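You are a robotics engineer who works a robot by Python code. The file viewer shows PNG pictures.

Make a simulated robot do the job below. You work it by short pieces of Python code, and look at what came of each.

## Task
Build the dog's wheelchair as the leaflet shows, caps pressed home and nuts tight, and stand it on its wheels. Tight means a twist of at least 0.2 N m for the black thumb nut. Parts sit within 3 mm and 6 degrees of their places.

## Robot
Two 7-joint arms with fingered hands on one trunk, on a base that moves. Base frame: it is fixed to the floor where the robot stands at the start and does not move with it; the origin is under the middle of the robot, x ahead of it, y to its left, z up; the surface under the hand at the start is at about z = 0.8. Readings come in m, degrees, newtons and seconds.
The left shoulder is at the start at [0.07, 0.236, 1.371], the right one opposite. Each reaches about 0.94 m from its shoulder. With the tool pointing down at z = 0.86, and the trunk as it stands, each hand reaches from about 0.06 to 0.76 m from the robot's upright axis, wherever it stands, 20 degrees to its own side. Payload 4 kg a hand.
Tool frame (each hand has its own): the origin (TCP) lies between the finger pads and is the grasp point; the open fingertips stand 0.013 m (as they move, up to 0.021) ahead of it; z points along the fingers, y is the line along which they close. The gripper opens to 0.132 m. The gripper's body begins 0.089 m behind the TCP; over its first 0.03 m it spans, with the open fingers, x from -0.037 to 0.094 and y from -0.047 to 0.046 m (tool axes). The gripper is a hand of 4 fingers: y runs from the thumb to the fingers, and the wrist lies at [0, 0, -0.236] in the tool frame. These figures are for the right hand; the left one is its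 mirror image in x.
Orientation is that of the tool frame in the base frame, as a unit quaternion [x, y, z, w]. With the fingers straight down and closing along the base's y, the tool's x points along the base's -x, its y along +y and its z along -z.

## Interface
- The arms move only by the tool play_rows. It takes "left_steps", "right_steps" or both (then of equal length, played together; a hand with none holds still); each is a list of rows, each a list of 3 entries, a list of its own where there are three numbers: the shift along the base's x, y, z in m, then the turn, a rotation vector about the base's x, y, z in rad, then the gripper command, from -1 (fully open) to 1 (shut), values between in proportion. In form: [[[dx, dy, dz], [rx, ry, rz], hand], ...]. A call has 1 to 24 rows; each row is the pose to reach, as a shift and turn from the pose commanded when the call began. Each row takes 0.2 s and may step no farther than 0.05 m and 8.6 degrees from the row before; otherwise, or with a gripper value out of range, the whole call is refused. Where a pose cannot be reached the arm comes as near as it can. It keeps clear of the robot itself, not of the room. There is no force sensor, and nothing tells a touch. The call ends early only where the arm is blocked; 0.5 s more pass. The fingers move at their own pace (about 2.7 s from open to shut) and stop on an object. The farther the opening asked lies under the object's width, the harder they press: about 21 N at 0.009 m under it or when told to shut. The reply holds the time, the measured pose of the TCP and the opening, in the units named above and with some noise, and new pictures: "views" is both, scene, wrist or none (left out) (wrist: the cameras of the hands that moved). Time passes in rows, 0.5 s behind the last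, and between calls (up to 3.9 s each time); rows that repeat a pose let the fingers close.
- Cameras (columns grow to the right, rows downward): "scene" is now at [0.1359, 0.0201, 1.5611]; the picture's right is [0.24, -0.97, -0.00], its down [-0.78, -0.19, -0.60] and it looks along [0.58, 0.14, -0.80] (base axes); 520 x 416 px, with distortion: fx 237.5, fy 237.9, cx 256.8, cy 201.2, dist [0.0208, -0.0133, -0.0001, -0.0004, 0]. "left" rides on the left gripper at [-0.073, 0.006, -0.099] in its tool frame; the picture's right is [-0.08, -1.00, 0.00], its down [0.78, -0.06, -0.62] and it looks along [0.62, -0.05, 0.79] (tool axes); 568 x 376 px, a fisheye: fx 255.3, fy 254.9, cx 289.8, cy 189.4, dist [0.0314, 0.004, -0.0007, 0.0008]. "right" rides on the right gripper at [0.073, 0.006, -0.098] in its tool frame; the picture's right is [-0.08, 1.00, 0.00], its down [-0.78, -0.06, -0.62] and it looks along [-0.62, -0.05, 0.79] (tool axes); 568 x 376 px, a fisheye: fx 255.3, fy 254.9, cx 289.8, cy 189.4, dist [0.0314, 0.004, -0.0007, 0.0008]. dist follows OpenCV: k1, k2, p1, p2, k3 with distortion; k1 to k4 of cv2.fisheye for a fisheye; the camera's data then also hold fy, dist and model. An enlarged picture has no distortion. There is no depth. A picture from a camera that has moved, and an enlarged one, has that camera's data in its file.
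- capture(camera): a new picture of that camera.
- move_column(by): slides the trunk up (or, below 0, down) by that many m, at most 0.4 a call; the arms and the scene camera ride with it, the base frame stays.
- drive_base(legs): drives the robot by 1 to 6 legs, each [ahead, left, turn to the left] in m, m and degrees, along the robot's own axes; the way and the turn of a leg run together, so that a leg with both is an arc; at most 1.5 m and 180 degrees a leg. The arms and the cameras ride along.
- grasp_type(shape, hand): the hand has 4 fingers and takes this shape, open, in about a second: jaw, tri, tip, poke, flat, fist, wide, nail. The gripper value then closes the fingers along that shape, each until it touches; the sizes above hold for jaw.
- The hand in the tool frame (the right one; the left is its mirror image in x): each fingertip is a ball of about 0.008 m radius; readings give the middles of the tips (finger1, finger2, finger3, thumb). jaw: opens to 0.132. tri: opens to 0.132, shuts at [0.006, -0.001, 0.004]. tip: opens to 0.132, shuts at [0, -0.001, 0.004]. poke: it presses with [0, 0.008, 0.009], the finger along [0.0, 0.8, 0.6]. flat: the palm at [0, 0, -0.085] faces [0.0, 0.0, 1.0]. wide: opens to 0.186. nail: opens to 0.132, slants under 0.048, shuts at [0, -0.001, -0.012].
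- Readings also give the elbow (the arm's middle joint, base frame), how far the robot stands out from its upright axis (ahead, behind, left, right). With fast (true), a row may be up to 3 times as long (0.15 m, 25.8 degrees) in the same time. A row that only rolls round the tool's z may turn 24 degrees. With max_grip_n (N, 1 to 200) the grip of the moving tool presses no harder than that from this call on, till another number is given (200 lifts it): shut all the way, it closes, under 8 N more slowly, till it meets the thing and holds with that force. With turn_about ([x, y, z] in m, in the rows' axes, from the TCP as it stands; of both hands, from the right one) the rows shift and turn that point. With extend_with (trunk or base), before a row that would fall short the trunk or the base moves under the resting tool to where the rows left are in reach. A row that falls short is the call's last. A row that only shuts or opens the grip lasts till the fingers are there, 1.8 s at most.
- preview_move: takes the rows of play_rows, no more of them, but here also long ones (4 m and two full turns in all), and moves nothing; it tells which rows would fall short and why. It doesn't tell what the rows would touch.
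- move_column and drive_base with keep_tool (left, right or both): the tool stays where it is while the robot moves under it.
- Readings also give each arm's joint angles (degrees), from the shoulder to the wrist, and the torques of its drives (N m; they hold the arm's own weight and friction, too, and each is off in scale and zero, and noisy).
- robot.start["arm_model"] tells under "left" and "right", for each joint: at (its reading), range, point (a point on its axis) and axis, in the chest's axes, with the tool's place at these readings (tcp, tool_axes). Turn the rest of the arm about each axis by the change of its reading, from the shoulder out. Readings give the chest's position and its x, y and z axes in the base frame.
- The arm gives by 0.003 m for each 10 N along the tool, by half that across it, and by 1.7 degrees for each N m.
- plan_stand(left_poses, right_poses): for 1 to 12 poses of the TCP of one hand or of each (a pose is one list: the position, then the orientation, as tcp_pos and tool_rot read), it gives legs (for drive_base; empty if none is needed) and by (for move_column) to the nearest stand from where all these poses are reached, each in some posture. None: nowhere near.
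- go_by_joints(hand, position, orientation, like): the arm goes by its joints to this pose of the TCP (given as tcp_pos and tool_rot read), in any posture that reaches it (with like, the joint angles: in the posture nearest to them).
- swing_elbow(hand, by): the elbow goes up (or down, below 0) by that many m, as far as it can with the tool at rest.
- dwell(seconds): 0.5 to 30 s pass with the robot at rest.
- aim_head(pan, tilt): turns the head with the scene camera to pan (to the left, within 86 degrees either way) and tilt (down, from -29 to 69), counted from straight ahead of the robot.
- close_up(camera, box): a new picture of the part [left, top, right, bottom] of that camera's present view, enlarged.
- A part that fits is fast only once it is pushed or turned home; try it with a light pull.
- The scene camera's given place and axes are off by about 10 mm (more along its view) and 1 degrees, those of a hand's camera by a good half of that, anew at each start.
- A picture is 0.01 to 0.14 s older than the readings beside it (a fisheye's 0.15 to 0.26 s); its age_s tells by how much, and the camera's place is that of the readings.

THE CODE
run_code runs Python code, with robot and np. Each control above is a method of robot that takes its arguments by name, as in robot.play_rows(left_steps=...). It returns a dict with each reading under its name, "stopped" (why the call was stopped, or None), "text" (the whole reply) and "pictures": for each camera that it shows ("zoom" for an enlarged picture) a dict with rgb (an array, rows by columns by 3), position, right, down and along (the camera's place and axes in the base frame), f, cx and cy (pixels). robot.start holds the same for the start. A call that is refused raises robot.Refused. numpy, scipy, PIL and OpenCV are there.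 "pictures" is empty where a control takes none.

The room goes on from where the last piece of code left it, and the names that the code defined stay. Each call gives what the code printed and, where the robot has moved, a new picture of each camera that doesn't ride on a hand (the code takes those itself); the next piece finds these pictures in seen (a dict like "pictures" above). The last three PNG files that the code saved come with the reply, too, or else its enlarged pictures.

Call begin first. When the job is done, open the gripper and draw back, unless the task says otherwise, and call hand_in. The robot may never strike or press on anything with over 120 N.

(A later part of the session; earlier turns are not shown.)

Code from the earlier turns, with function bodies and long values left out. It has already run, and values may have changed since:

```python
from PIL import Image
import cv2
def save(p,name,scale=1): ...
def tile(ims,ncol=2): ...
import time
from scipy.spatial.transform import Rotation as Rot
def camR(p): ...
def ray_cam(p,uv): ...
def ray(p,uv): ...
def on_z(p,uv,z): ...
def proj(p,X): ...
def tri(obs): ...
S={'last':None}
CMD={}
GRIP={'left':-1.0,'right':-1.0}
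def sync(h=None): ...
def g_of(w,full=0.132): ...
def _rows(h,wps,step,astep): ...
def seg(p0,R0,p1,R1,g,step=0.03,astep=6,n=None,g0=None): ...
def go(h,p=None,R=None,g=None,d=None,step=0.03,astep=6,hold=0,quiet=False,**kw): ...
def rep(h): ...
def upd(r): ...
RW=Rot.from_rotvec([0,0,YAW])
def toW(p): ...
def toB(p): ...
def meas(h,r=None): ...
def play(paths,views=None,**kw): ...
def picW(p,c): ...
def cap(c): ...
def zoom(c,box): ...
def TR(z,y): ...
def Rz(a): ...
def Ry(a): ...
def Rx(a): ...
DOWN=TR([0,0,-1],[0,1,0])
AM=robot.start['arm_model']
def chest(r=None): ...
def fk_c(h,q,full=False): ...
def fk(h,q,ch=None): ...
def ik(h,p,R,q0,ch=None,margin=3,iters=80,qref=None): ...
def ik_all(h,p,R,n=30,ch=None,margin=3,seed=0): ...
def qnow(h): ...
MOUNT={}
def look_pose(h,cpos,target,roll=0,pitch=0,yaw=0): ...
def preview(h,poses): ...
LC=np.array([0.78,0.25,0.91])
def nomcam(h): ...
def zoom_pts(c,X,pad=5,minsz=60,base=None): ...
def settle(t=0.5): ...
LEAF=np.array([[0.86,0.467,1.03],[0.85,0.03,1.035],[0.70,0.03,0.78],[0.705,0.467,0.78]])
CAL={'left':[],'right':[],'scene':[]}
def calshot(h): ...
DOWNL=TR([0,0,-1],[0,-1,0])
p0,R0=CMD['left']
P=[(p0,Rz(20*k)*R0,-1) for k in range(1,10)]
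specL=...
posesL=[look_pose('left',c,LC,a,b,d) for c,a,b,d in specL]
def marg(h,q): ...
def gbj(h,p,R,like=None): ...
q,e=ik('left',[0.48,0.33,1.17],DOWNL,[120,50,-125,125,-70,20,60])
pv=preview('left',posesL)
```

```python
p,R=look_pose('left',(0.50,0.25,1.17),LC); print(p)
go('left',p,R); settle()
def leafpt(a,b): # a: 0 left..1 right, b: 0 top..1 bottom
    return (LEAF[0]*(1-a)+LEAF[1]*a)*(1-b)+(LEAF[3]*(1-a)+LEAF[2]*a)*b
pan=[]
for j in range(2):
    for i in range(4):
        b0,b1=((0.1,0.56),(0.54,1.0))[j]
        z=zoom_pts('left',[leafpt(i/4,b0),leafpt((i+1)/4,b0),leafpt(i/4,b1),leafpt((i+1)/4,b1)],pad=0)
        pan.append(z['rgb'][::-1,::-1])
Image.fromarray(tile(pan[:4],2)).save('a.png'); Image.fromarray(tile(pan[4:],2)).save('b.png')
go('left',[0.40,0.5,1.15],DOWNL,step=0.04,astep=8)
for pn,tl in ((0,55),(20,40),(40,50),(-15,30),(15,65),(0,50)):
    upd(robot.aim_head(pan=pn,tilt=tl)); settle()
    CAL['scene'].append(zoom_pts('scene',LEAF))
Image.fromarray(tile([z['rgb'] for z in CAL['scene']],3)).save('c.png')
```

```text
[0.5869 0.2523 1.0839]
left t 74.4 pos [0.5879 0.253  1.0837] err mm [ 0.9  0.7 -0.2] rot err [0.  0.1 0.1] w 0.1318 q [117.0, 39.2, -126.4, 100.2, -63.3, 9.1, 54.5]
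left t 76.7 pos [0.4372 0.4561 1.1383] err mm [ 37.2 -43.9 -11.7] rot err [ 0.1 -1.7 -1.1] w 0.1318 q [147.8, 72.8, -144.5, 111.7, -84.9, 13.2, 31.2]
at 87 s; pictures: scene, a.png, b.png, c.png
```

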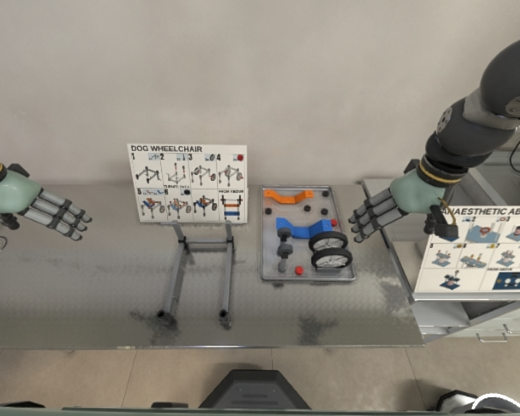

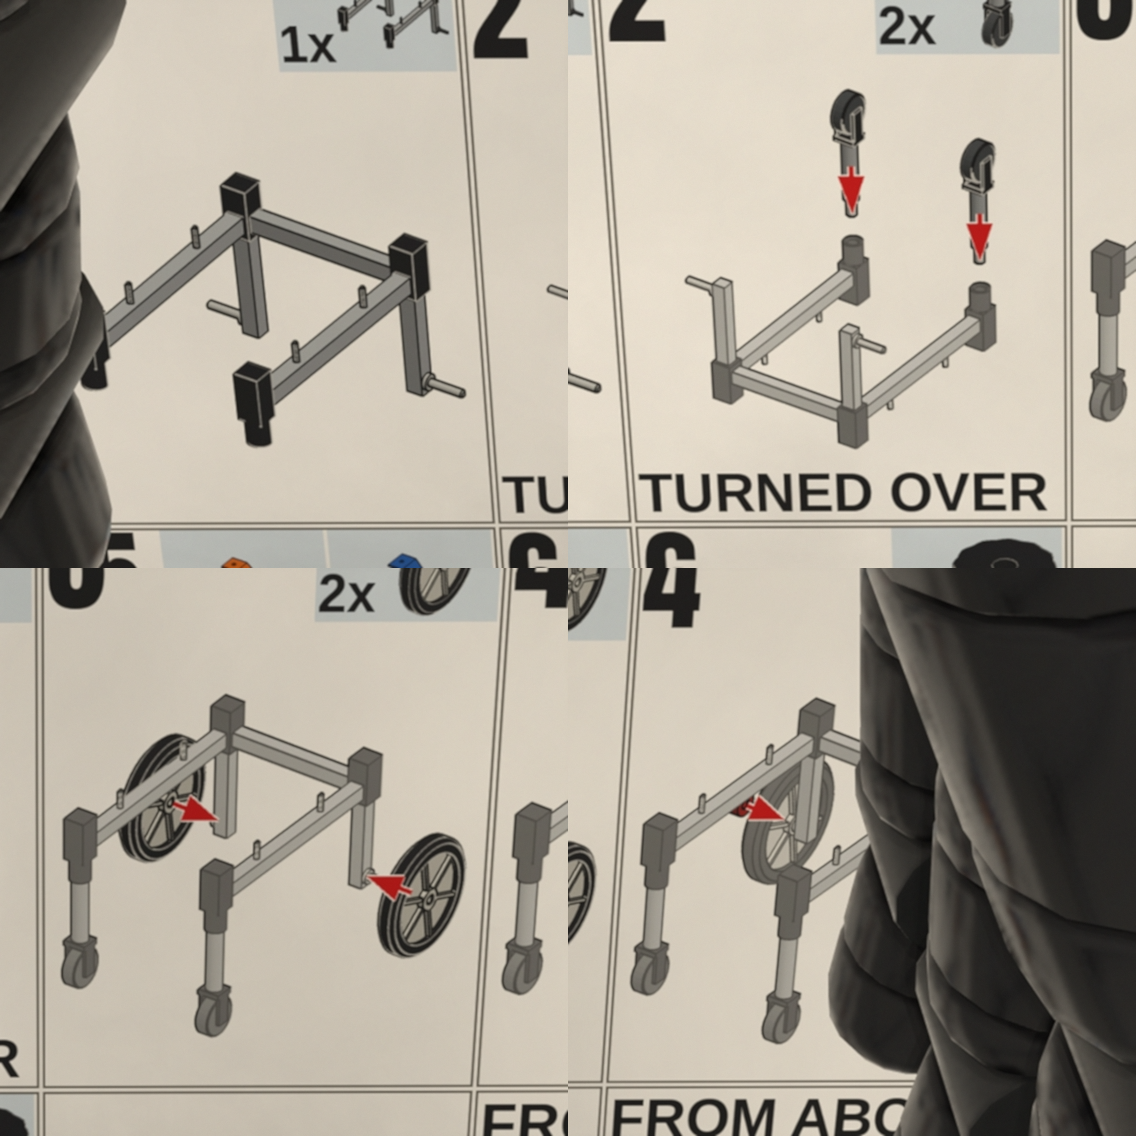

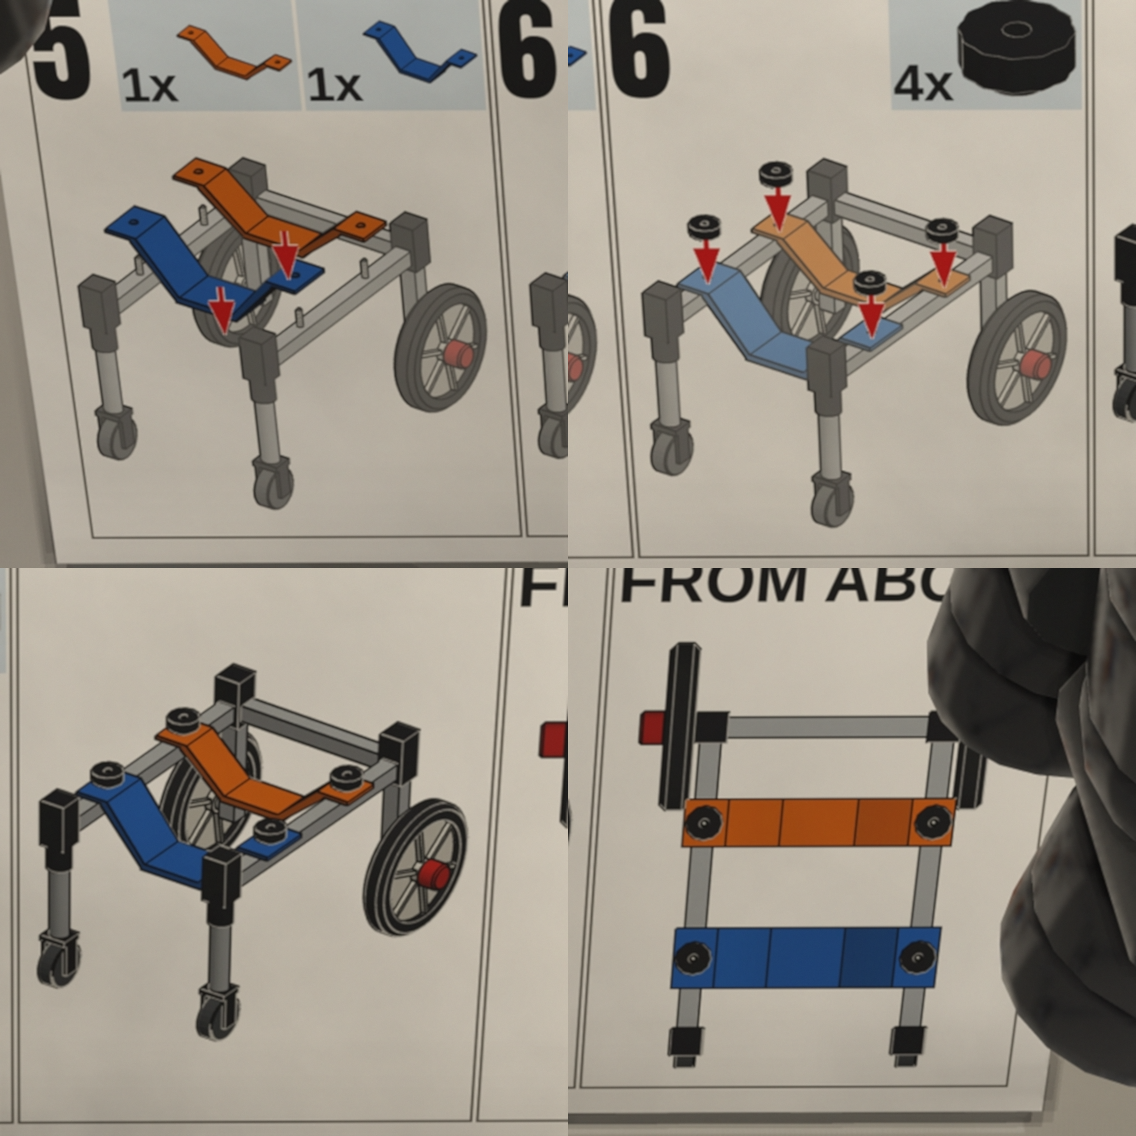

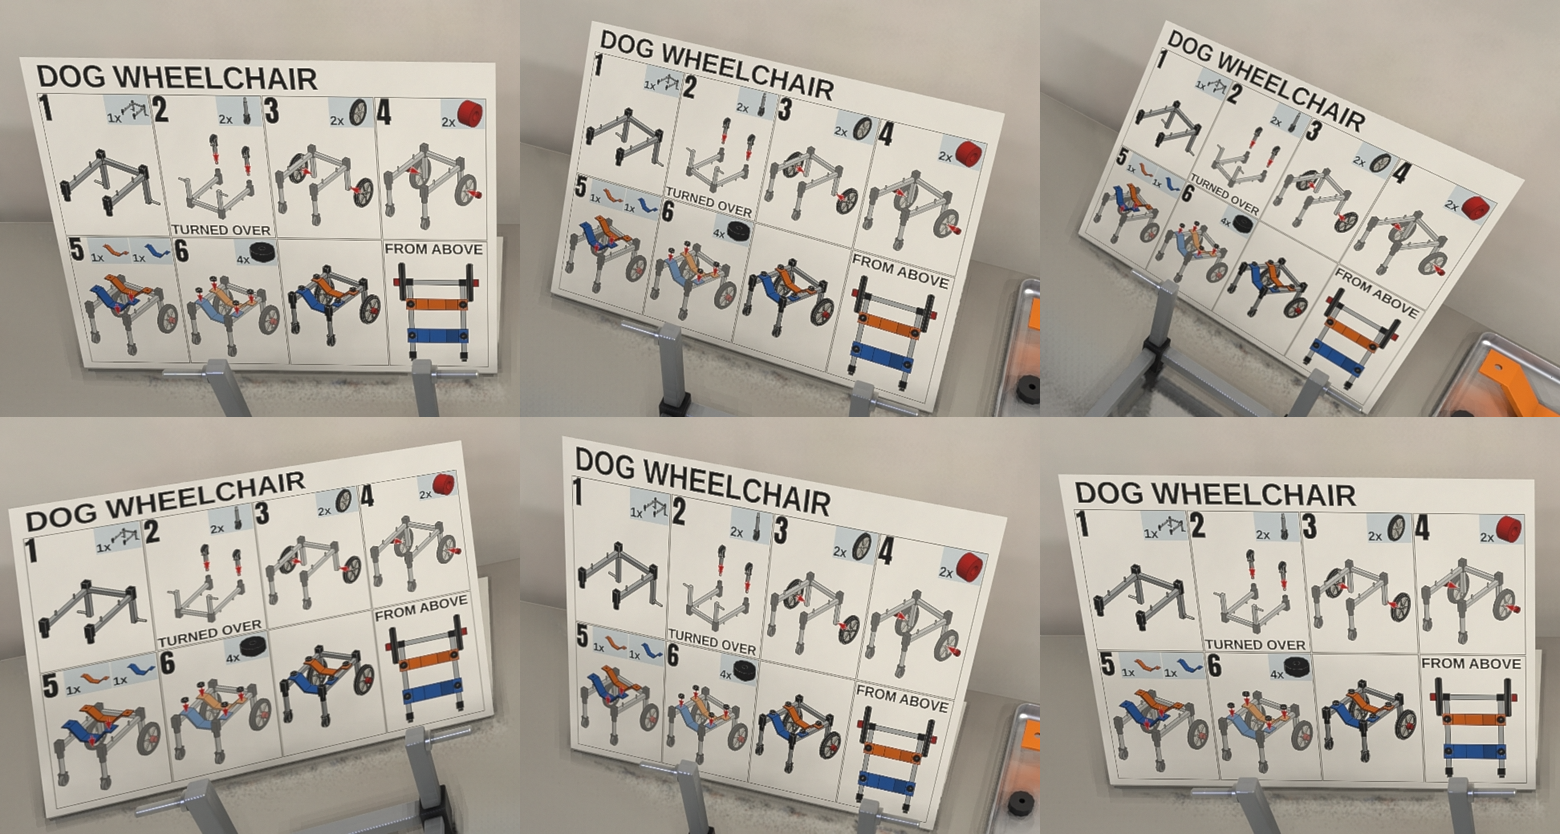

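```python
STD=set(S['last'].keys())
def play(paths,**kw):
    n=len(next(iter(paths.values()))); r=None
    for i in range(0,n,24):
        a={}
        for h,P in paths.items():
            p0,R0=CMD[h]
            a[h+'_steps']=[[[float(x) for x in RW.apply(p-p0)],[float(x) for x in RW.apply((R*R0.inv()).as_rotvec())],float(g)] for p,R,g in P[i:i+24]]
        r=upd(robot.play_rows(**a,**kw))
        for h,P in paths.items():
            p,R,g=P[min(i+24,n)-1]; CMD[h]=(np.array(p),R); GRIP[h]=g
        extra={k:r[k] for k in r if k not in STD}
        if extra: print('EXTRA:',extra)
        far=[h for h in paths if np.linalg.norm(meas(h)[0]-CMD[h][0])>0.02]
        if r['stopped'] or far or any('short' in k for k in extra):
            print('STOPPED/SHORT:',r['stopped'],far); r['bad']=True
            for h in paths: sync(h)
            break
    return r
sync('left')
from scipy.optimize import least_squares
def rectify(p,corners,W=900,H=620):
    uv=proj(p,corners).astype(np.float32); dst=np.float32([[40,40],[W-40,40],[W-40,H-40],[40,H-40]])
    Hm=cv2.getPerspectiveTransform(uv,dst)
    g=cv2.cvtColor(p['rgb'],cv2.COLOR_RGB2GRAY)
    return cv2.warpPerspective(g,Hm,(W,H),flags=cv2.INTER_CUBIC),Hm
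sift=cv2.SIFT_create(4000)
ref,Href=rectify(CAL['scene'][5],LEAF)
kr,dr=sift.detectAndCompute(ref,None)
gp=cv2.goodFeaturesToTrack(ref,150,0.05,22,blockSize=9)[:,0]
gp=np.round(gp[(gp[:,0]>50)&(gp[:,0]<850)&(gp[:,1]>50)&(gp[:,1]<540)]).astype(int)
def track(p):
    im,Hm=rectify(p,LEAF); k,d=sift.detectAndCompute(im,None)
    m=cv2.BFMatcher().knnMatch(d,dr,k=2); m=[a for a,b in m if a.distance<0.8*b.distance]
    H2,inl=cv2.findHomography(np.float32([k[a.queryIdx].pt for a in m]),np.float32([kr[a.trainIdx].pt for a in m]),cv2.RANSAC,2.0)
    Ht=H2@Hm; g=cv2.cvtColor(p['rgb'],cv2.COLOR_RGB2GRAY)
    im=cv2.warpPerspective(g,Ht,(900,620),flags=cv2.INTER_CUBIC)
    a=cv2.GaussianBlur(im,(0,0),1.2); b=cv2.GaussianBlur(ref,(0,0),1.2); out={}
    for i,(x,y) in enumerate(gp):
        T=b[y-16:y+17,x-16:x+17]; I=a[y-20:y+21,x-20:x+21]
        c=cv2.matchTemplate(I,T,cv2.TM_CCOEFF_NORMED); _,mx,_,(j,l)=cv2.minMaxLoc(c)
        if mx<0.9 or j in(0,8) or l in (0,8): continue
        dx=0.5*(c[l,j-1]-c[l,j+1])/(c[l,j-1]-2*c[l,j]+c[l,j+1]); dy=0.5*(c[l-1,j]-c[l+1,j])/(c[l-1,j]-2*c[l,j]+c[l+1,j])
        v=np.linalg.inv(Ht)@np.array([x+j-4+dx,y+l-4+dy,1]); out[i]=v[:2]/v[2]
    return out
ALLV=[p for c in ('right','left','scene') for p in CAL[c]]
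TRK=[track(p) for p in ALLV]; print(len(gp),[len(t) for t in TRK])
```

```text
141 [140, 141, 141, 141, 132, 138, 140, 110, 138, 141, 138, 141, 141, 140, 138, 141, 134, 141, 135, 141, 141, 141, 141, 141, 141]
at 87 s; pictures: none, as the robot has not moved
```

```python
CORR={c:np.zeros(6) for c in ('right','left','scene')}
def corr(p,x=None):
    x=CORR[p['cam']] if x is None else x
    raw=p['raw']; R0=Rot.from_matrix(np.array([raw['right'],raw['down'],raw['along']]).T)
    R=(R0*Rot.from_rotvec(x[3:6])).as_matrix(); q=dict(p)
    q['position']=raw['position']+R0.apply(x[:3]); q['right'],q['down'],q['along']=R[:,0],R[:,1],R[:,2]
    return q
cams=['right','left','scene']
def leaf3d(c4):  # projective map from ref px to plane through 4 corners
    pass
ids=sorted({i for t in TRK for i in t}); 
X0={}
for i in ids:
    ob=[(p,t[i]) for p,t in zip(ALLV,TRK) if i in t]
    if len(ob)>=6: X0[i]=tri(ob)[0]
ids=sorted(X0); idx={i:k for k,i in enumerate(ids)}; X0a=np.array([X0[i] for i in ids])
OB=[(np.array([idx[i] for i in t if i in idx]),np.array([t[i] for i in t if i in idx])) for t in TRK]
def res(x,split=False):
    X=x[18:].reshape(-1,3); out=[]
    for p,(k,uv) in zip(ALLV,OB):
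        j=cams.index(p['cam']); q=corr(p,x[6*j:6*j+6])
        dist=np.linalg.norm(X[k]-q['position'],axis=1)[:,None]
        out.append(((proj(q,X[k])-uv)/p['f']*dist*1000))
    if split: return out
    pri=np.concatenate([np.r_[x[6*j:6*j+3]/0.008,x[6*j+3:6*j+6]/0.015] for j in range(3)])
    return np.r_[np.concatenate([o.ravel() for o in out]),pri*1.0]
t=time.time(); sol=least_squares(res,np.r_[np.zeros(18),X0a.ravel()],x_scale=1e-3,loss='soft_l1',f_scale=0.5,max_nfev=15); print(time.time()-t)
for j,c in enumerate(cams): CORR[c]=sol.x[6*j:6*j+6].copy(); print(c,CORR[c][:3]*1000,np.degrees(CORR[c][3:]))
for p,o in zip(ALLV,res(sol.x,True)): print(p['cam'],len(o),o.mean(0).round(2),o.std(0).round(2))
XL=sol.x[18:].reshape(-1,3); u,s,vt=np.linalg.svd(XL-XL.mean(0)); print(XL.mean(0),vt[2],s/np.sqrt(len(XL)))
```

```text
49.091102600097656
right [-0.2455 -3.4786 -1.545 ] [-0.5448 -0.1931 -0.4364]
left [-2.8622  1.7045 -0.1115] [ 0.2212 -0.7605  0.0196]
scene [-2.5599 -8.1736 -7.6423] [ 0.4173 -0.0269 -0.9104]
right 140 [-0.05  1.3 ] [0.41 0.34]
right 141 [-0.58 -1.91] [0.47 0.3 ]
right 141 [-0.44  0.05] [0.27 0.32]
right 141 [ 1.4  -0.05] [0.61 0.64]
right 132 [0.45 1.  ] [0.3  0.34]
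right 138 [ 0.83 -0.09] [0.62 0.2 ]
right 140 [0.8  0.23] [0.58 0.25]
right 110 [0.49 0.34] [0.49 0.13]
right 138 [-0.19 -0.07] [0.3  0.47]
left 141 [-1.89  0.76] [0.28 0.29]
left 138 [-0.54 -0.08] [0.31 0.4 ]
left 141 [0.59 0.11] [0.34 0.41]
left 141 [-0.76  0.24] [0.15 0.23]
left 140 [-0.3  -0.71] [0.23 0.32]
left 138 [ 0.41 -0.45] [0.36 0.21]
left 141 [ 1.09 -0.12] [0.35 0.16]
left 134 [-0.1   0.46] [0.17 0.19]
left 141 [-0.39  0.68] [0.29 0.52]
left 135 [3.33 1.01] [0.27 0.18]
scene 141 [0.3 0.2] [0.14 0.19]
scene 141 [-0.36 -0.01] [0.27 0.15]
scene 141 [-0.48  0.74] [0.42 0.2 ]
scene 141 [-0.16 -0.11] [0.19 0.14]
scene 141 [0.81 0.7 ] [0.21 0.26]
scene 141 [-0.02  0.16] [0.14 0.17]
[0.7726 0.2545 0.963 ] [-0.8653  0.0061  0.5012] [0.117  0.0708 0.0003]
at 87 s; pictures: none, as the robot has not moved
```

```python
def picW(p,c):
    q=dict(p); q['position']=toW(p['position'])
    for k in ('right','down','along'): q[k]=RW.inv().apply(np.array(p[k],float))
    q['cam']=c; q['rd']={k:v for k,v in S['last'].items() if k not in('pictures','text')}
    q['tcp']={h:meas(h) for h in ('left','right')}
    q['raw']={k:q[k].copy() for k in ('position','right','down','along')}
    return q
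def leafres(p):
    t=track(p); k=np.array([idx[i] for i in t if i in idx]); uv=np.array([t[i] for i in t if i in idx]); q=corr(p)
    dist=np.linalg.norm(XL[k]-q['position'],axis=1)[:,None]
    return ((proj(q,XL[k])-uv)/p['f']*dist*1000).mean(0)
pc,Rc=posesL[1]
go('left',pc,Rc,step=0.04,astep=8)
for k in range(4):
    z=zoom_pts('left',LEAF); print(S['last']['time'],meas('left')[0],z['position'],z['along'],leafres(z)); settle()
for d in ([0,0.06,0],[0,-0.06,0],[0.04,0,0],[-0.05,0,0],[0,0,0.05],[0,0,-0.04]):
    go('left',pc+np.array(d),Rc,quiet=True); go('left',pc,Rc,quiet=True); settle(1.0)
    z=zoom_pts('left',LEAF); print(d,meas('left')[0],z['position'],z['along'],leafres(z),qnow('left'))
```

```text
EXTRA: {"left joints allow a turn about the tool's z of": [220.0, -120.0]}
left t 89.6 pos [0.4929 0.2888 1.1223] err mm [-1.1 -0.8 -0.8] rot err [-0.2  0.   0.2] w 0.1318 q [129.1, 51.6, -131.0, 113.4, -68.2, 19.2, 49.2]
89.6 [0.4929 0.2888 1.1223] [0.4187 0.3015 1.2194] [ 0.6289 -0.1028 -0.7706] [-1.0014 -0.4221]
90.1 [0.4932 0.2888 1.1223] [0.4189 0.3015 1.2193] [ 0.6289 -0.1026 -0.7706] [ 0.11   -0.1301]
90.6 [0.493  0.2889 1.1223] [0.4188 0.3016 1.2193] [ 0.6289 -0.1026 -0.7706] [-0.0049 -0.0834]
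91.1 [0.493  0.2889 1.1223] [0.4188 0.3016 1.2193] [ 0.6289 -0.1026 -0.7706] [-0.0651 -0.0337]
EXTRA: {"left joints allow a turn about the tool's z of": [210.0, -130.0]}
EXTRA: {"left joints allow a turn about the tool's z of": [220.0, -120.0]}
[0, 0.06, 0] [0.4919 0.2875 1.1245] [0.4146 0.3003 1.2203] [ 0.6294 -0.1035 -0.7702] [1.0737 1.7649] [ 127.8   52.5 -128.6  113.6  -70.    18.7   49. ]
EXTRA: {"left joints allow a turn about the tool's z of": [230.0, -110.0]}
EXTRA: {"left joints allow a turn about the tool's z of": [220.0, -120.0]}
[0, -0.06, 0] [0.4915 0.2877 1.1231] [0.4172 0.3019 1.2193] [ 0.6285 -0.1029 -0.7709] [-0.3903  0.6452] [ 128.    52.3 -129.3  113.5  -69.4   18.6   49. ]
EXTRA: {"left joints allow a turn about the tool's z of": [220.0, -130.0]}
EXTRA: {"left joints allow a turn about the tool's z of": [220.0, -120.0]}
[0.04, 0, 0] [0.4916 0.2884 1.1226] [0.4165 0.3016 1.2196] [ 0.6297 -0.1036 -0.7698] [ 0.6413 -0.6282] [ 128.2   52.5 -129.3  113.7  -69.6   18.7   49. ]
EXTRA: {"left joints allow a turn about the tool's z of": [220.0, -120.0]}
EXTRA: {"left joints allow a turn about the tool's z of": [220.0, -120.0]}
[-0.05, 0, 0] [0.4926 0.2886 1.1227] [0.4177 0.303  1.2196] [ 0.6283 -0.1032 -0.7711] [-1.0956  0.7699] [ 128.1   52.3 -129.1  113.3  -69.8   19.    48.8]
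EXTRA: {"left joints allow a turn about the tool's z of": [220.0, -120.0]}
EXTRA: {"left joints allow a turn about the tool's z of": [220.0, -120.0]}
[0, 0, 0.05] [0.4912 0.2878 1.1212] [0.4146 0.3012 1.2188] [ 0.6301 -0.1039 -0.7696] [-0.4327  0.0042] [ 128.3   52.2 -129.8  113.9  -69.    18.7   49.4]
EXTRA: {"left joints allow a turn about the tool's z of": [220.0, -120.0]}
EXTRA: {"left joints allow a turn about the tool's z of": [220.0, -120.0]}
[0, 0, -0.04] [0.4907 0.2853 1.1223] [0.4154 0.2993 1.2196] [ 0.6288 -0.1018 -0.7708] [-0.4862  0.0158] [ 125.1   53.5 -125.   113.6  -72.2   17.5   48.8]
at 110 s; pictures: scene, 171_zoom.png, 175_zoom.png, 179_zoom.png
```

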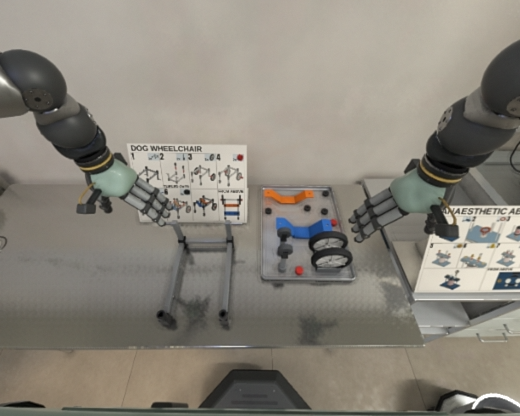

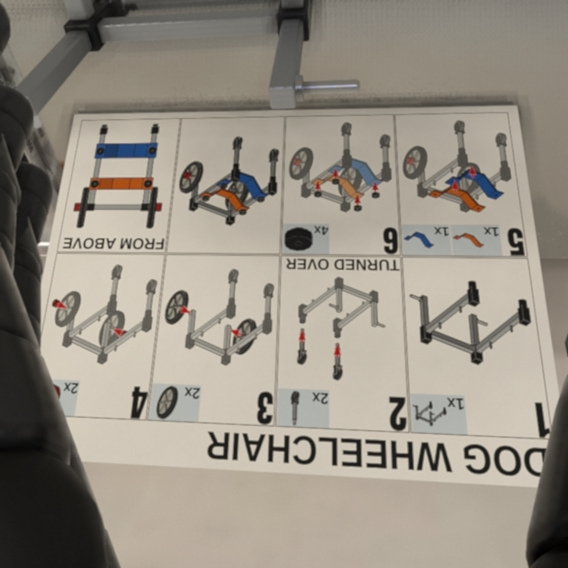

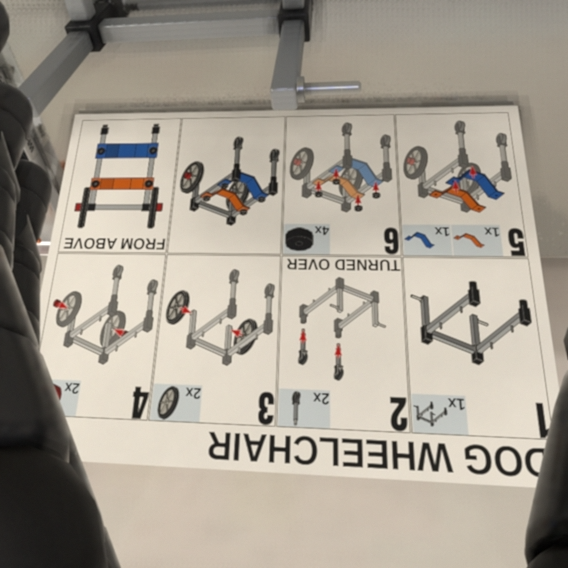

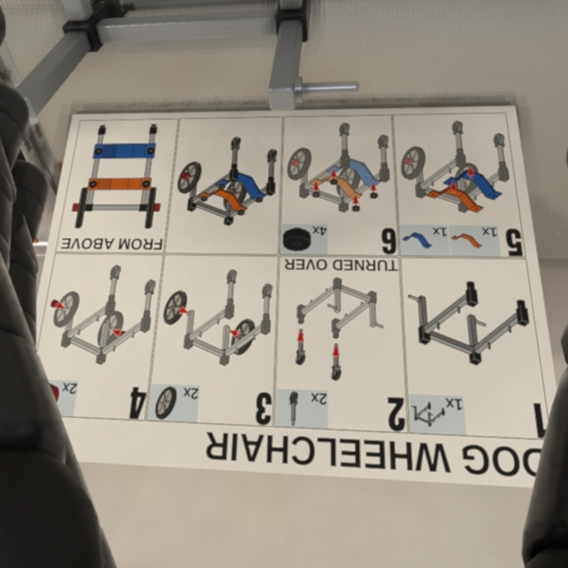

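```python
STD|={"left joints allow a turn about the tool's z of","right joints allow a turn about the tool's z of"}
def rawpose(p): 
    raw=p['raw']; return raw['position'],Rot.from_matrix(np.array([raw['right'],raw['down'],raw['along']]).T)
for h in ('left','right'):
    VV=CAL[h]; t=[];Rs=[]
    for p in VV:
        pt,Rt=p['tcp'][h]; c,Rc=rawpose(p); t.append(Rt.inv().apply(c-pt)); Rs.append((Rt.inv()*Rc).as_quat())
    Rm=Rot.from_quat(Rs).mean(); print(h,np.mean(t,0),np.std(t,0),np.degrees((Rm.inv()*Rot.from_quat(Rs)).as_rotvec().std(0)))
    MOUNT[h]=(np.mean(t,0),Rm)
MOUNT['left']=((MOUNT['left'][0]+np.array([-0.073,0.006,-0.0986]))/2,MOUNT['left'][1])
MOUNT['right']=((MOUNT['right'][0]+np.array([0.073,0.006,-0.0984]))/2,MOUNT['right'][1])
def fused(p):
    c,Rc=rawpose(p); h=p['cam']
    if h=='scene': return c,Rc
    pt,Rt=p['tcp'][h]; R2=Rt*MOUNT[h][1]
    R=Rc*Rot.from_rotvec(0.4*(Rc.inv()*R2).as_rotvec())
    c2=pt+(R*MOUNT[h][1].inv()).apply(MOUNT[h][0])
    return (c+c2)/2,R
def corr(p,x=None,e=None):
    x=CORR[p['cam']] if x is None else x
    if 'fz' not in p: p['fz']=fused(p)
    c,R0=p['fz']
    if e is not None: c=c+e[:3]; R0=R0*Rot.from_rotvec(e[3:])
    R=(R0*Rot.from_rotvec(x[3:6])).as_matrix(); q=dict(p)
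    q['position']=c+R0.apply(x[:3]); q['right'],q['down'],q['along']=R[:,0],R[:,1],R[:,2]
    return q
from scipy.sparse import lil_matrix
nV=len(ALLV); nX=len(XL)
def res2(x):
    E=x[18:18+6*nV].reshape(-1,6); X=x[18+6*nV:].reshape(-1,3); out=[]
    for p,(k,uv),e in zip(ALLV,OB,E):
        j=cams.index(p['cam']); q=corr(p,x[6*j:6*j+6],e)
        out.append(((proj(q,X[k])-uv)/0.3).ravel())
    return np.r_[np.concatenate(out),(x[:18].reshape(3,6)/np.r_[[0.006]*3,[0.012]*3]).ravel(),(E/np.r_[[0.0006]*3,[0.0010]*3]).ravel()]
x0=np.r_[np.concatenate([CORR[c] for c in cams]),np.zeros(6*nV),XL.ravel()]
m=len(res2(x0)); Sp=lil_matrix((m,len(x0)),dtype=int); r0=0
for vi,(p,(k,uv)) in enumerate(zip(ALLV,OB)):
    j=cams.index(p['cam']); n=2*len(k); Sp[r0:r0+n,6*j:6*j+6]=1; Sp[r0:r0+n,18+6*vi:24+6*vi]=1
    for a,kk in enumerate(k): Sp[r0+2*a:r0+2*a+2,18+6*nV+3*kk:21+6*nV+3*kk]=1
    r0+=n
for a in range(18+6*nV): Sp[r0+a,a]=1
from scipy.optimize._numdiff import approx_derivative, group_columns
Sp=Sp.tocsr(); grp=group_columns(Sp); x=x0.copy()
for it in range(5):
    f=res2(x); J=approx_derivative(res2,x,method='3-point',abs_step=1e-6,sparsity=(Sp,grp))
    w=np.ones(m); w[:r0]=1/np.sqrt(1+(f[:r0]/1.5)**2)
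    Jw=J.multiply(w[:,None]).tocsr(); Hs=(Jw.T@Jw).toarray(); x=x-np.linalg.solve(Hs,Jw.T@(f*w))
f=res2(x); print('px rms',f[:r0].std()*0.3); C=np.sqrt(np.diag(np.linalg.inv(Hs)))
for j,c in enumerate(cams): CORR[c]=x[6*j:6*j+6].copy(); print(c,CORR[c][:3]*1000,np.degrees(CORR[c][3:]),C[6*j:6*j+3]*1000,np.degrees(C[6*j+3:6*j+6]))
E=x[18:18+6*nV].reshape(-1,6); print(np.c_[E[:,:3]*1000,np.degrees(E[:,3:])].round(2))
XL=x[18+6*nV:].reshape(-1,3); u,s,vt=np.linalg.svd(XL-XL.mean(0)); print(XL.mean(0),vt[2],s/np.sqrt(len(XL)))
```

```text
left [-0.0736  0.0049 -0.0995] [0.0008 0.001  0.0009] [0.0689 0.0814 0.0634]
right [ 0.0727  0.0062 -0.0989] [0.0004 0.0011 0.0006] [0.0691 0.0887 0.0504]
px rms 0.03325693130494497
right [ 1.7728 -2.2905 -2.4031] [-0.454  -0.4485 -0.2011] [0.3381 0.3122 0.5448] [0.0302 0.0306 0.0427]
left [-5.2508  2.5314  1.7005] [ 0.2897 -0.423   0.1098] [0.3278 0.3038 0.5259] [0.0307 0.0312 0.0421]
scene [-0.6561 -6.0947 -6.4691] [ 0.5215 -0.102  -0.785 ] [0.5244 0.5283 0.893 ] [0.0387 0.0375 0.0451]
[[ 0.15 -0.67  0.61 -0.07  0.01  0.02]
 [ 0.16  0.58 -0.74  0.08 -0.04 -0.07]
 [ 0.   -0.12 -0.41 -0.   -0.05  0.04]
 [-0.1  -0.33  0.59  0.05  0.01 -0.02]
 [ 0.42 -0.34  0.5  -0.04  0.01 -0.03]
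 [ 0.12  0.17 -0.16  0.04  0.04  0.  ]
 [-0.27 -0.58 -0.36  0.01  0.03 -0.  ]
 [-0.04  0.61 -0.36  0.01  0.02  0.05]
 [-0.24 -0.19 -0.69 -0.07 -0.03  0.02]
 [ 0.37 -0.87  0.14  0.04 -0.08  0.07]
 [ 0.43 -0.03 -0.21 -0.05 -0.   -0.08]
 [ 0.36 -0.37  0.16 -0.01 -0.02  0.02]
 [ 0.22  0.04  0.05 -0.02 -0.   -0.03]
 [-0.63  0.21  0.27 -0.03 -0.    0.02]
 [ 0.03 -0.08 -0.2   0.02  0.03 -0.01]
 [ 0.23  0.23 -0.12  0.02  0.02  0.04]
 [-0.07 -0.03  0.06  0.04 -0.02  0.01]
 [-0.66 -0.25  0.17  0.01  0.02 -0.03]
 [-0.29  1.49  0.5  -0.02  0.05 -0.01]
 [-0.3  -0.03  0.31 -0.01  0.    0.01]
 [ 0.36  0.2  -0.15  0.01  0.   -0.01]
 [ 0.48  0.43 -0.43  0.    0.01  0.  ]
 [-0.3  -0.18  0.02  0.01 -0.01 -0.03]
 [-0.3   0.07  0.22 -0.01  0.    0.02]
 [-0.14  0.05  0.21 -0.01 -0.   -0.  ]]
[0.7736 0.2538 0.9622] [ 0.8662 -0.0005 -0.4998] [0.117  0.0709 0.    ]
at 110 s; pictures: none, as the robot has not moved
```

```python
FIX={}
REFP=CAL['scene'][5]
def stamp(): return S['last']['time']
def fix(c,verbose=True):
    FIX.pop(c,None)
    z=zoom_pts(c,LEAF)
    if z is None: return None
    try: t=track(z)
    except Exception as ex: print('no fix',c); return None
    k=np.array([idx[i] for i in t if i in idx]); uv=np.array([t[i] for i in t if i in idx])
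    if len(k)<15: print('no fix',c,len(k)); return None
    f=lambda e: np.r_[((proj(corr(z,None,e),XL[k])-uv)/0.15).ravel(),e/np.r_[[0.0007]*3,[0.0012]*3]]
    s=least_squares(f,np.zeros(6),x_scale=1e-3,loss='soft_l1')
    q=corr(z,None,s.x); FIX[c]=(stamp(),q['position'],camR(q))
    if verbose: print('fix',c,len(k),(s.x[:3]*1000).round(2),np.degrees(s.x[3:]).round(2),'rms',round(s.fun[:-6].std()*0.15,3))
    return q
def good(p):
    c=p['cam']; q=corr(p)
    if c in FIX and FIX[c][0]==stamp():
        q['position']=FIX[c][1].copy(); R=FIX[c][2]; q['right'],q['down'],q['along']=R[:,0],R[:,1],R[:,2]; q['fixed']=True
    if c!='scene':
        x=CORR[c]; Rn=Rot.from_matrix(camR(q))*Rot.from_rotvec(x[3:]).inv(); Rt=Rn*MOUNT[c][1].inv()
        q['tool']=(q['position']-Rn.apply(x[:3])-Rt.apply(MOUNT[c][0]),Rt)
    return q
def shot(c,X,r=0.03,minsz=40):
    X=np.array(X,float).reshape(-1,3)
    pts=np.concatenate([X+r*np.array(d) for d in ((1,0,0),(-1,0,0),(0,1,0),(0,-1,0),(0,0,1),(0,0,-1))])
    base=good(cap('scene')) if c=='scene' else good(dict(nomcam(c),cam=c,tcp={c:meas(c)},raw=nomcam(c)))
    z=zoom_pts(c,pts,pad=0,minsz=minsz,base=base)
    return None if z is None else good(z)
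def draw(p,lines=(),pts=(),scale=1.5,flip=False,grid=True,gamma=1.0):
    im=p['rgb']
    if gamma!=1: im=(255*(im/255.)**gamma).astype(np.uint8)
    im=np.ascontiguousarray(cv2.resize(im,None,fx=scale,fy=scale,interpolation=cv2.INTER_CUBIC))
    f=lambda uv:((uv+0.5)*scale-0.5)
    for L in lines:
        col=(0,255,0)
        if isinstance(L,tuple): L,col=L
        uv=f(proj(p,L))
        if np.abs(uv).max()<1e4: cv2.polylines(im,[np.round(uv*16).astype(np.int32)],False,col,1,cv2.LINE_AA,4)
    for X in pts:
        u,v=f(proj(p,X)[0])
        if abs(u)<1e4 and abs(v)<1e4: cv2.drawMarker(im,(int(round(u)),int(round(v))),(255,0,255),cv2.MARKER_CROSS,10,1)
    if grid:
        for g in range(0,max(p['rgb'].shape[:2]),50):
            s=int(round(f(g))); cv2.line(im,(s,0),(s,6),(255,255,0),1); cv2.line(im,(0,s),(6,s),(255,255,0),1)
            if g%100==0 and g: cv2.putText(im,str(g),(s-12,18),0,0.4,(255,255,0),1); cv2.putText(im,str(g),(8,s+4),0,0.4,(255,255,0),1)
    return im
def out(ims,name='a.png',ncol=2): Image.fromarray(tile(ims,ncol) if isinstance(ims,list) else ims).save(name)
FV=[]
fix('scene')
FRP=np.array([[0.33,0.088,0.85],[0.33,0.26,0.85],[0.59,0.088,0.92],[0.59,0.26,0.92]])
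fs=shot('scene',FRP,0.06)
p,R=look_pose('left',(0.26,0.30,1.12),(0.48,0.19,0.83)); print(p,R.apply([0,0,1]))
go('left',p,R); settle(); fix('left')
fl=shot('left',FRP,0.06)
out([draw(fs,scale=1.7),draw(fl,scale=1.5)])
```

```text
fix scene 128 [-0.12 -0.08  0.27] [-0.01 -0.01 -0.  ] rms 0.072
[0.3288 0.2642 1.0241] [-0.0306 -0.205  -0.9783]
left t 111.8 pos [0.3262 0.2627 1.0225] err mm [-2.6 -1.5 -1.6] rot err [-0.2  0.2  0.5] w 0.1318 q [113.8, 74.4, -125.6, 140.5, -67.1, 1.3, 47.1]
fix left 69 [ 0.49  0.12 -0.44] [0.03 0.02 0.01] rms 0.046
at 112 s; pictures: scene, a.png
```

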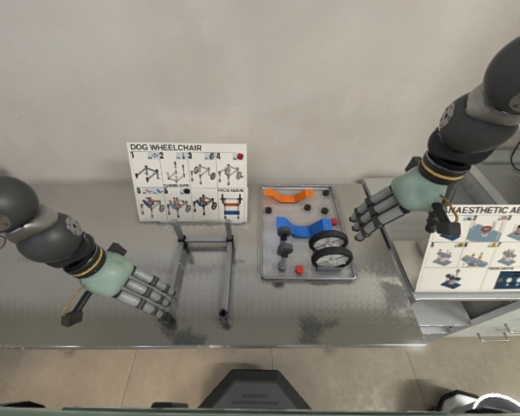

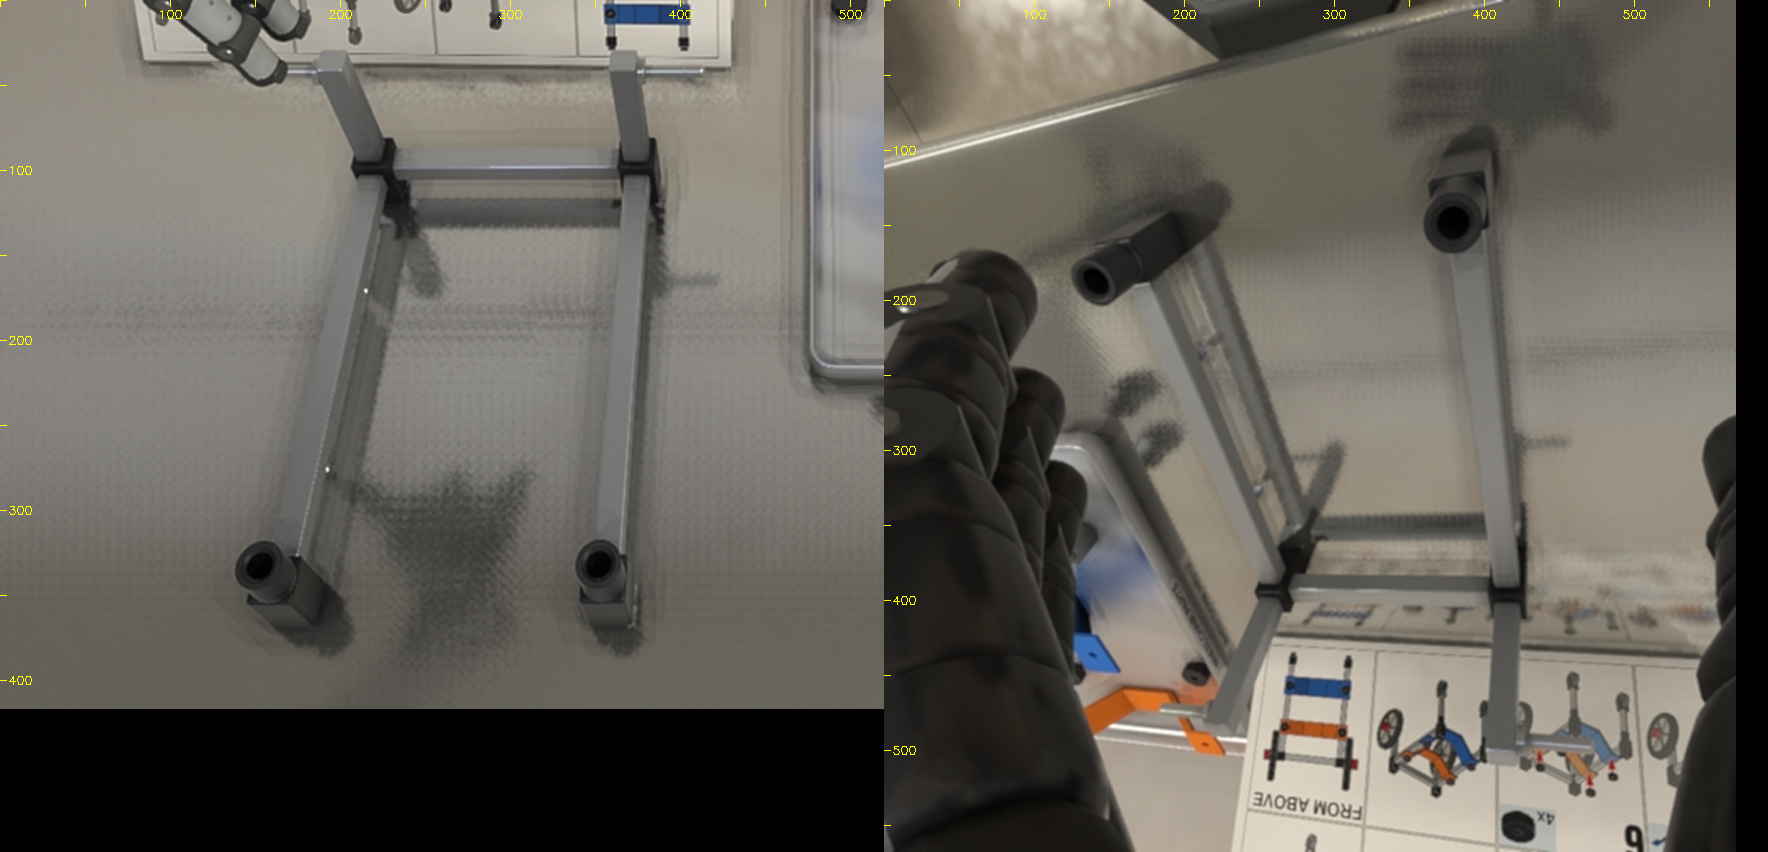

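```python
LAY={}
def show(items,name='a.png',ncol=2,scale=1.4,lines=(),pts=(),gamma=1.0):
    items=[p for p in items if p is not None]
    ims=[draw(p,lines,pts,scale=scale,grid=False,gamma=gamma) for p in items]
    h=max(i.shape[0] for i in ims); w=max(i.shape[1] for i in ims)
    LAY[name[0]]=[(p,(k%ncol)*w,(k//ncol)*h,w,h,scale) for k,p in enumerate(items)]
    Image.fromarray(tile(ims,min(ncol,len(ims)))).save(name)
def px(n,x,y):
    for p,x0,y0,w,h,s in LAY[n]:
        if x0<=x<x0+w and y0<=y<y0+h: return p,((x-x0+0.5)/s-0.5,(y-y0+0.5)/s-0.5)
def T(n,*xy):
    X,e=tri([px(n,*a) for a in xy]); return X,(e*1000).round(1)
def Zp(n,xy,z):
    p,uv=px(n,*xy); return on_z(p,[uv],z)[0]
def onplane(p,uv,X0,n):
    d=ray(p,[uv])[0]; o=p['position']; n=np.array(n,float); return o+d*((np.array(X0)-o)@n)/(d@n)
LAY['a']=[(fs,0,0,884,852,1.7),(fl,884,0,884,852,1.5)]
for n,a,b in (('sockL',(260,566),(1452,222)),('sockR',(599,565),(1095,280)),('tipR',(703,71),(1161,708)),('postR',(624,60),(1219,722)),('postL',(331,60),(1502,757)),('blockL foot',(320,612),(1430,0))):
    print(n,T('a',a,b))
sL=T('a',(260,566),(1452,222))[0]; sR=T('a',(599,565),(1095,280))[0]; pR=T('a',(624,60),(1219,722))[0]; pL=T('a',(331,60),(1502,757))[0]
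V1=[shot('left',X,0.045) for X in (sL-[0,0,0.02],sR-[0,0,0.02],pL+[0,0.02,-0.01],pR+[0,-0.02,-0.01])]
p,R=look_pose('left',(0.42,0.42,1.06),(0.52,0.2,0.85),roll=-20); print(p,R.apply([0,0,1]))
go('left',p,R); settle(); fix('left'); fix('scene')
V2=[shot('left',X,0.045) for X in (sL-[0,0,0.02],sR-[0,0,0.02],pL+[0,0.02,-0.01],pR+[0,-0.02,-0.01])]
V3=[shot('scene',X,0.045) for X in (sL-[0,0,0.02],sR-[0,0,0.02],pL+[0,0.02,-0.01],pR+[0,-0.02,-0.01])]
show(V1+V2+V3,'a.png',4,0.85,gamma=0.8)
```

```text
sockL (array([0.328 , 0.2579, 0.8714]), array([0.1, 0.1]))
sockR (array([0.3302, 0.088 , 0.8704]), array([0., 0.]))
tipR (array([0.5857, 0.045 , 0.9379]), array([0.2, 0.2]))
postR (array([0.5872, 0.0904, 0.944 ]), array([1.7, 1.7]))
postL (array([0.584 , 0.2619, 0.9479]), array([0., 0.]))
blockL foot (array([0.2844, 0.2423, 0.8531]), array([30.1, 30.1]))
[0.4556 0.3348 0.9782] [-0.3269 -0.5907 -0.7377]
left t 114.0 pos [0.4531 0.3311 0.9786] err mm [-2.5 -3.7  0.4] rot err [-0.   0.5  0.3] w 0.1318 q [95.8, 56.4, -126.4, 78.9, -64.7, 51.4, -1.6]
fix left 39 [-0.58 -0.63 -0.44] [0.01 0.04 0.08] rms 0.088
fix scene 141 [-0.2  -0.01  0.26] [-0.  0. -0.] rms 0.046
at 114 s; pictures: scene, a.png
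```

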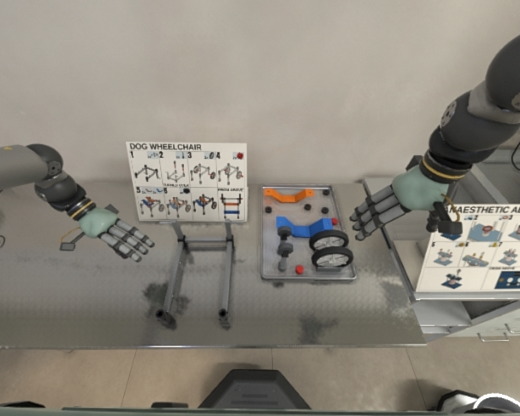

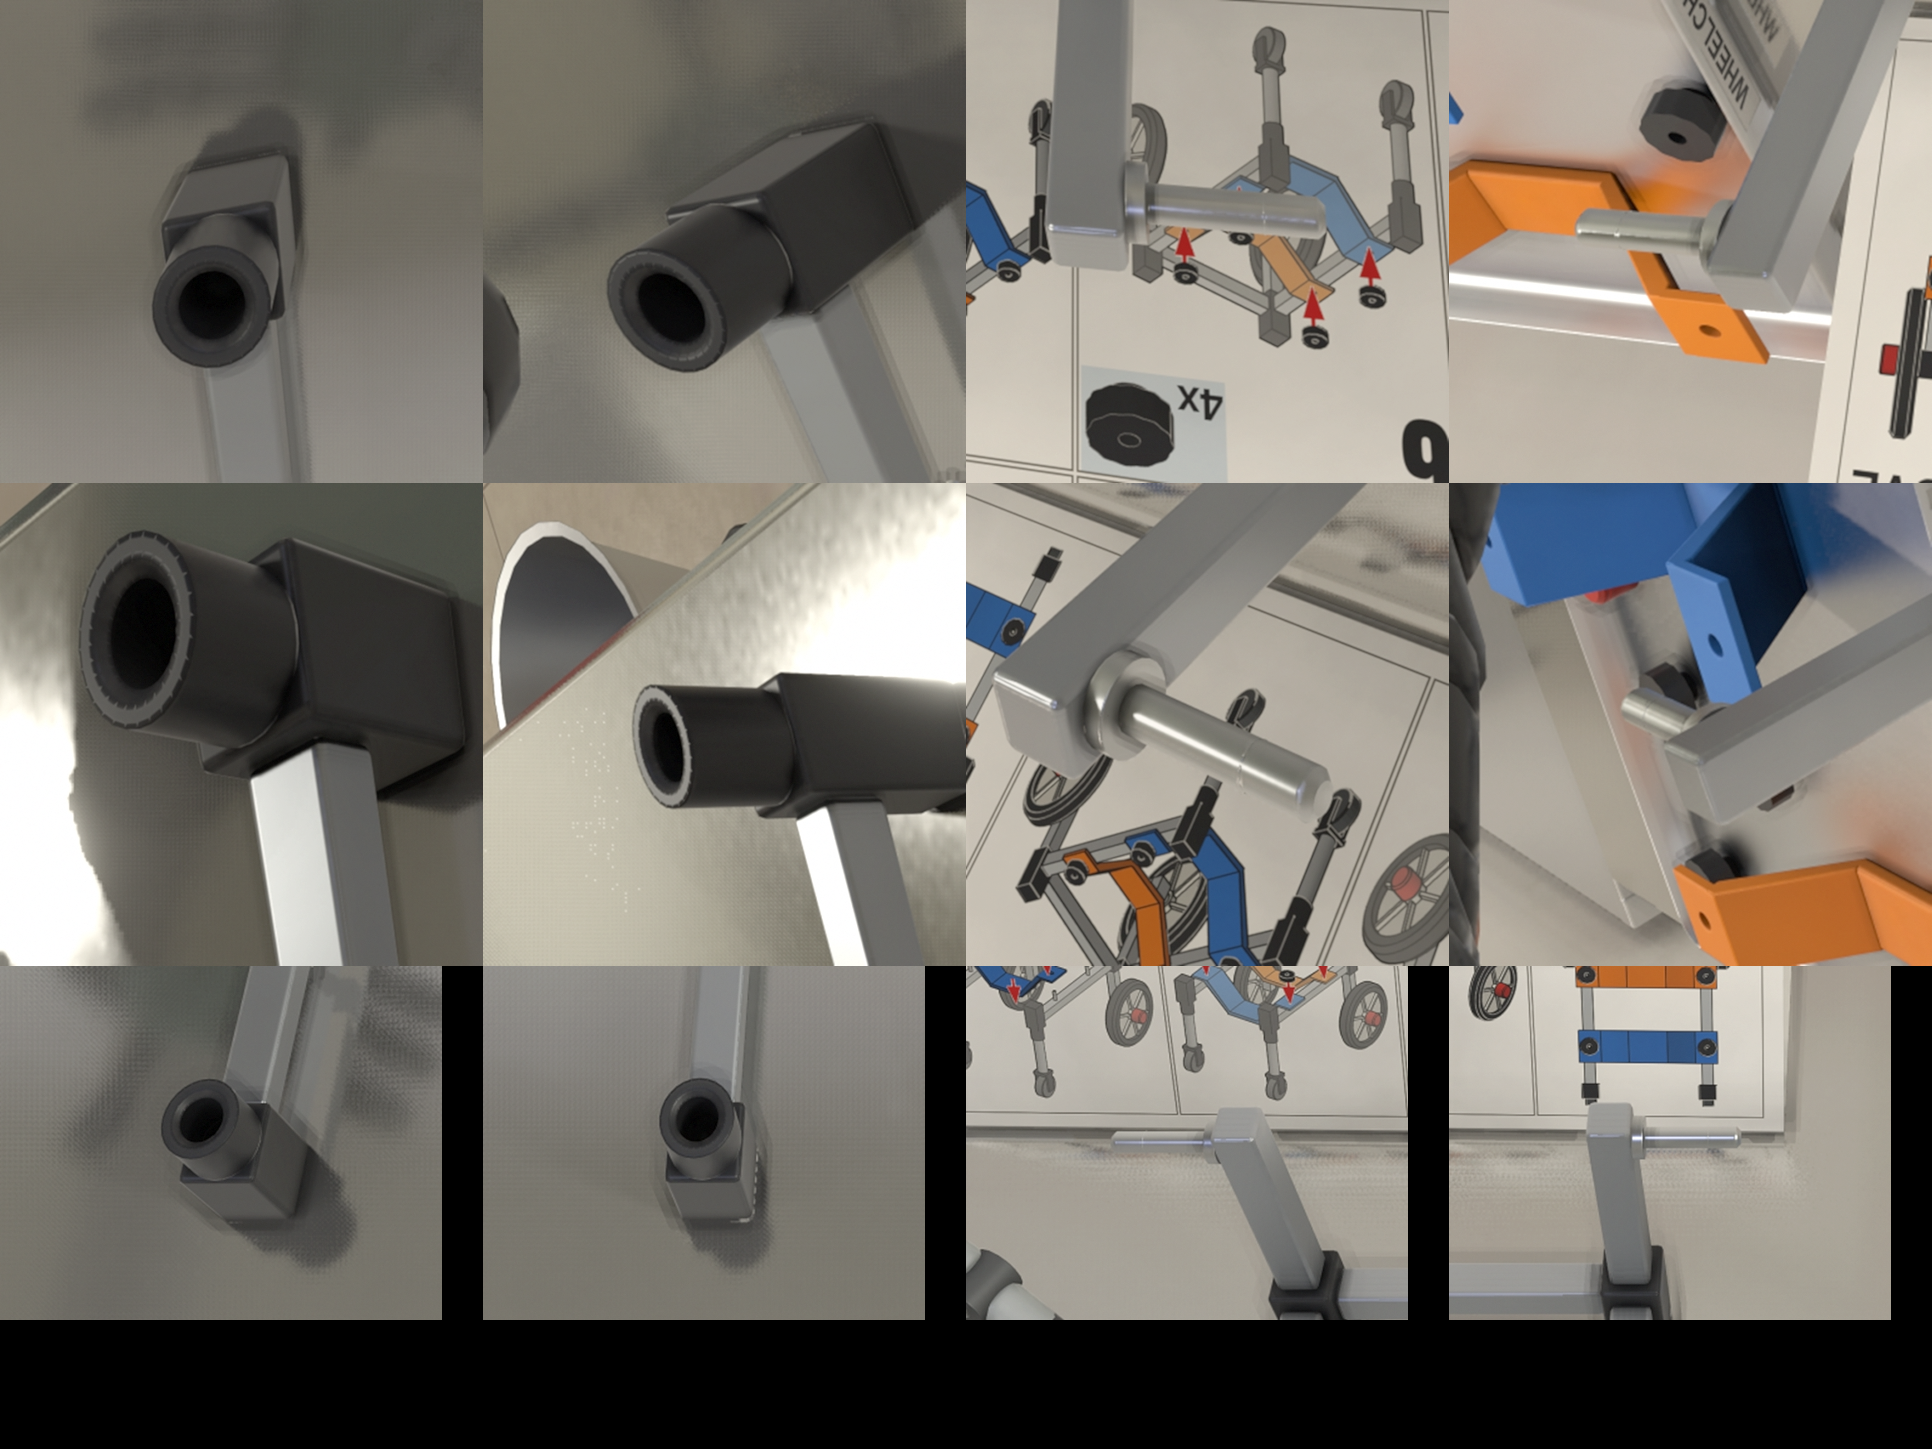

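```python
F={}
for n,xy in (('sL',[(211,306),(138,630),(200,1119)]),('sR',[(667,303),(662,746),(696,1117)]),('tL',[(1324,218),(1321,801),(1113,1141)]),('tR',[(1579,223),(1739,1137)]),('pL',[(1088,247),(1026,712),(1236,1123)]),('pR',[(1744,290),(1697,783),(1610,1119)]),('foot',[(287,156),(455,597)]),('blocktop',[(276,206),(291,541),(180,1180)]),('axroot',[(1150,205),(1131,707)]),('ring',[(1265,214),(1245,760)]),('railtop',[(253,783),(207,345)])):
    F[n],e=T('a',*xy); print(n,F[n],e)
print(np.linalg.norm(F['sL']-F['sR']),np.linalg.norm(F['tL']-F['tR']),np.linalg.norm((F['sL']-F['pL'])[:2]))
print('sock outer dia',np.linalg.norm(Zp('a',(153,306),0.871)-Zp('a',(270,306),0.871)),'chamfer',np.linalg.norm(Zp('a',(166,306),0.871)-Zp('a',(257,306),0.871)),'hole',np.linalg.norm(Zp('a',(179,306),0.868)-Zp('a',(245,306),0.868)))
```

```text
sL [0.3284 0.2583 0.871 ] [0.2 0.2 0.5]
sR [0.3303 0.0882 0.8716] [0.7 0.8 0.2]
tL [0.5832 0.3086 0.9376] [0.1 0.4 0.3]
tR [0.5856 0.0449 0.9378] [0.2 0.2]
pL [0.5825 0.2614 0.9489] [0.7 0.9 0.7]
pR [0.5866 0.0909 0.9479] [0.8 0.6 0.4]
foot [0.3179 0.2697 0.7979] [0. 0.]
blocktop [0.3177 0.2696 0.845 ] [0.5 0.4 0.7]
axroot [0.5825 0.2744 0.9386] [0.1 0.1]
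ring [0.5809 0.2971 0.9392] [0. 0.]
railtop [0.3445 0.2528 0.8415] [0.6 0.6]
0.17004356528389777 0.26373353431885094 0.2541049318569779
sock outer dia 0.02263111154557418 chamfer 0.01760130981697618 hole 0.012916319471732692
at 114 s; pictures: none, as the robot has not moved
```

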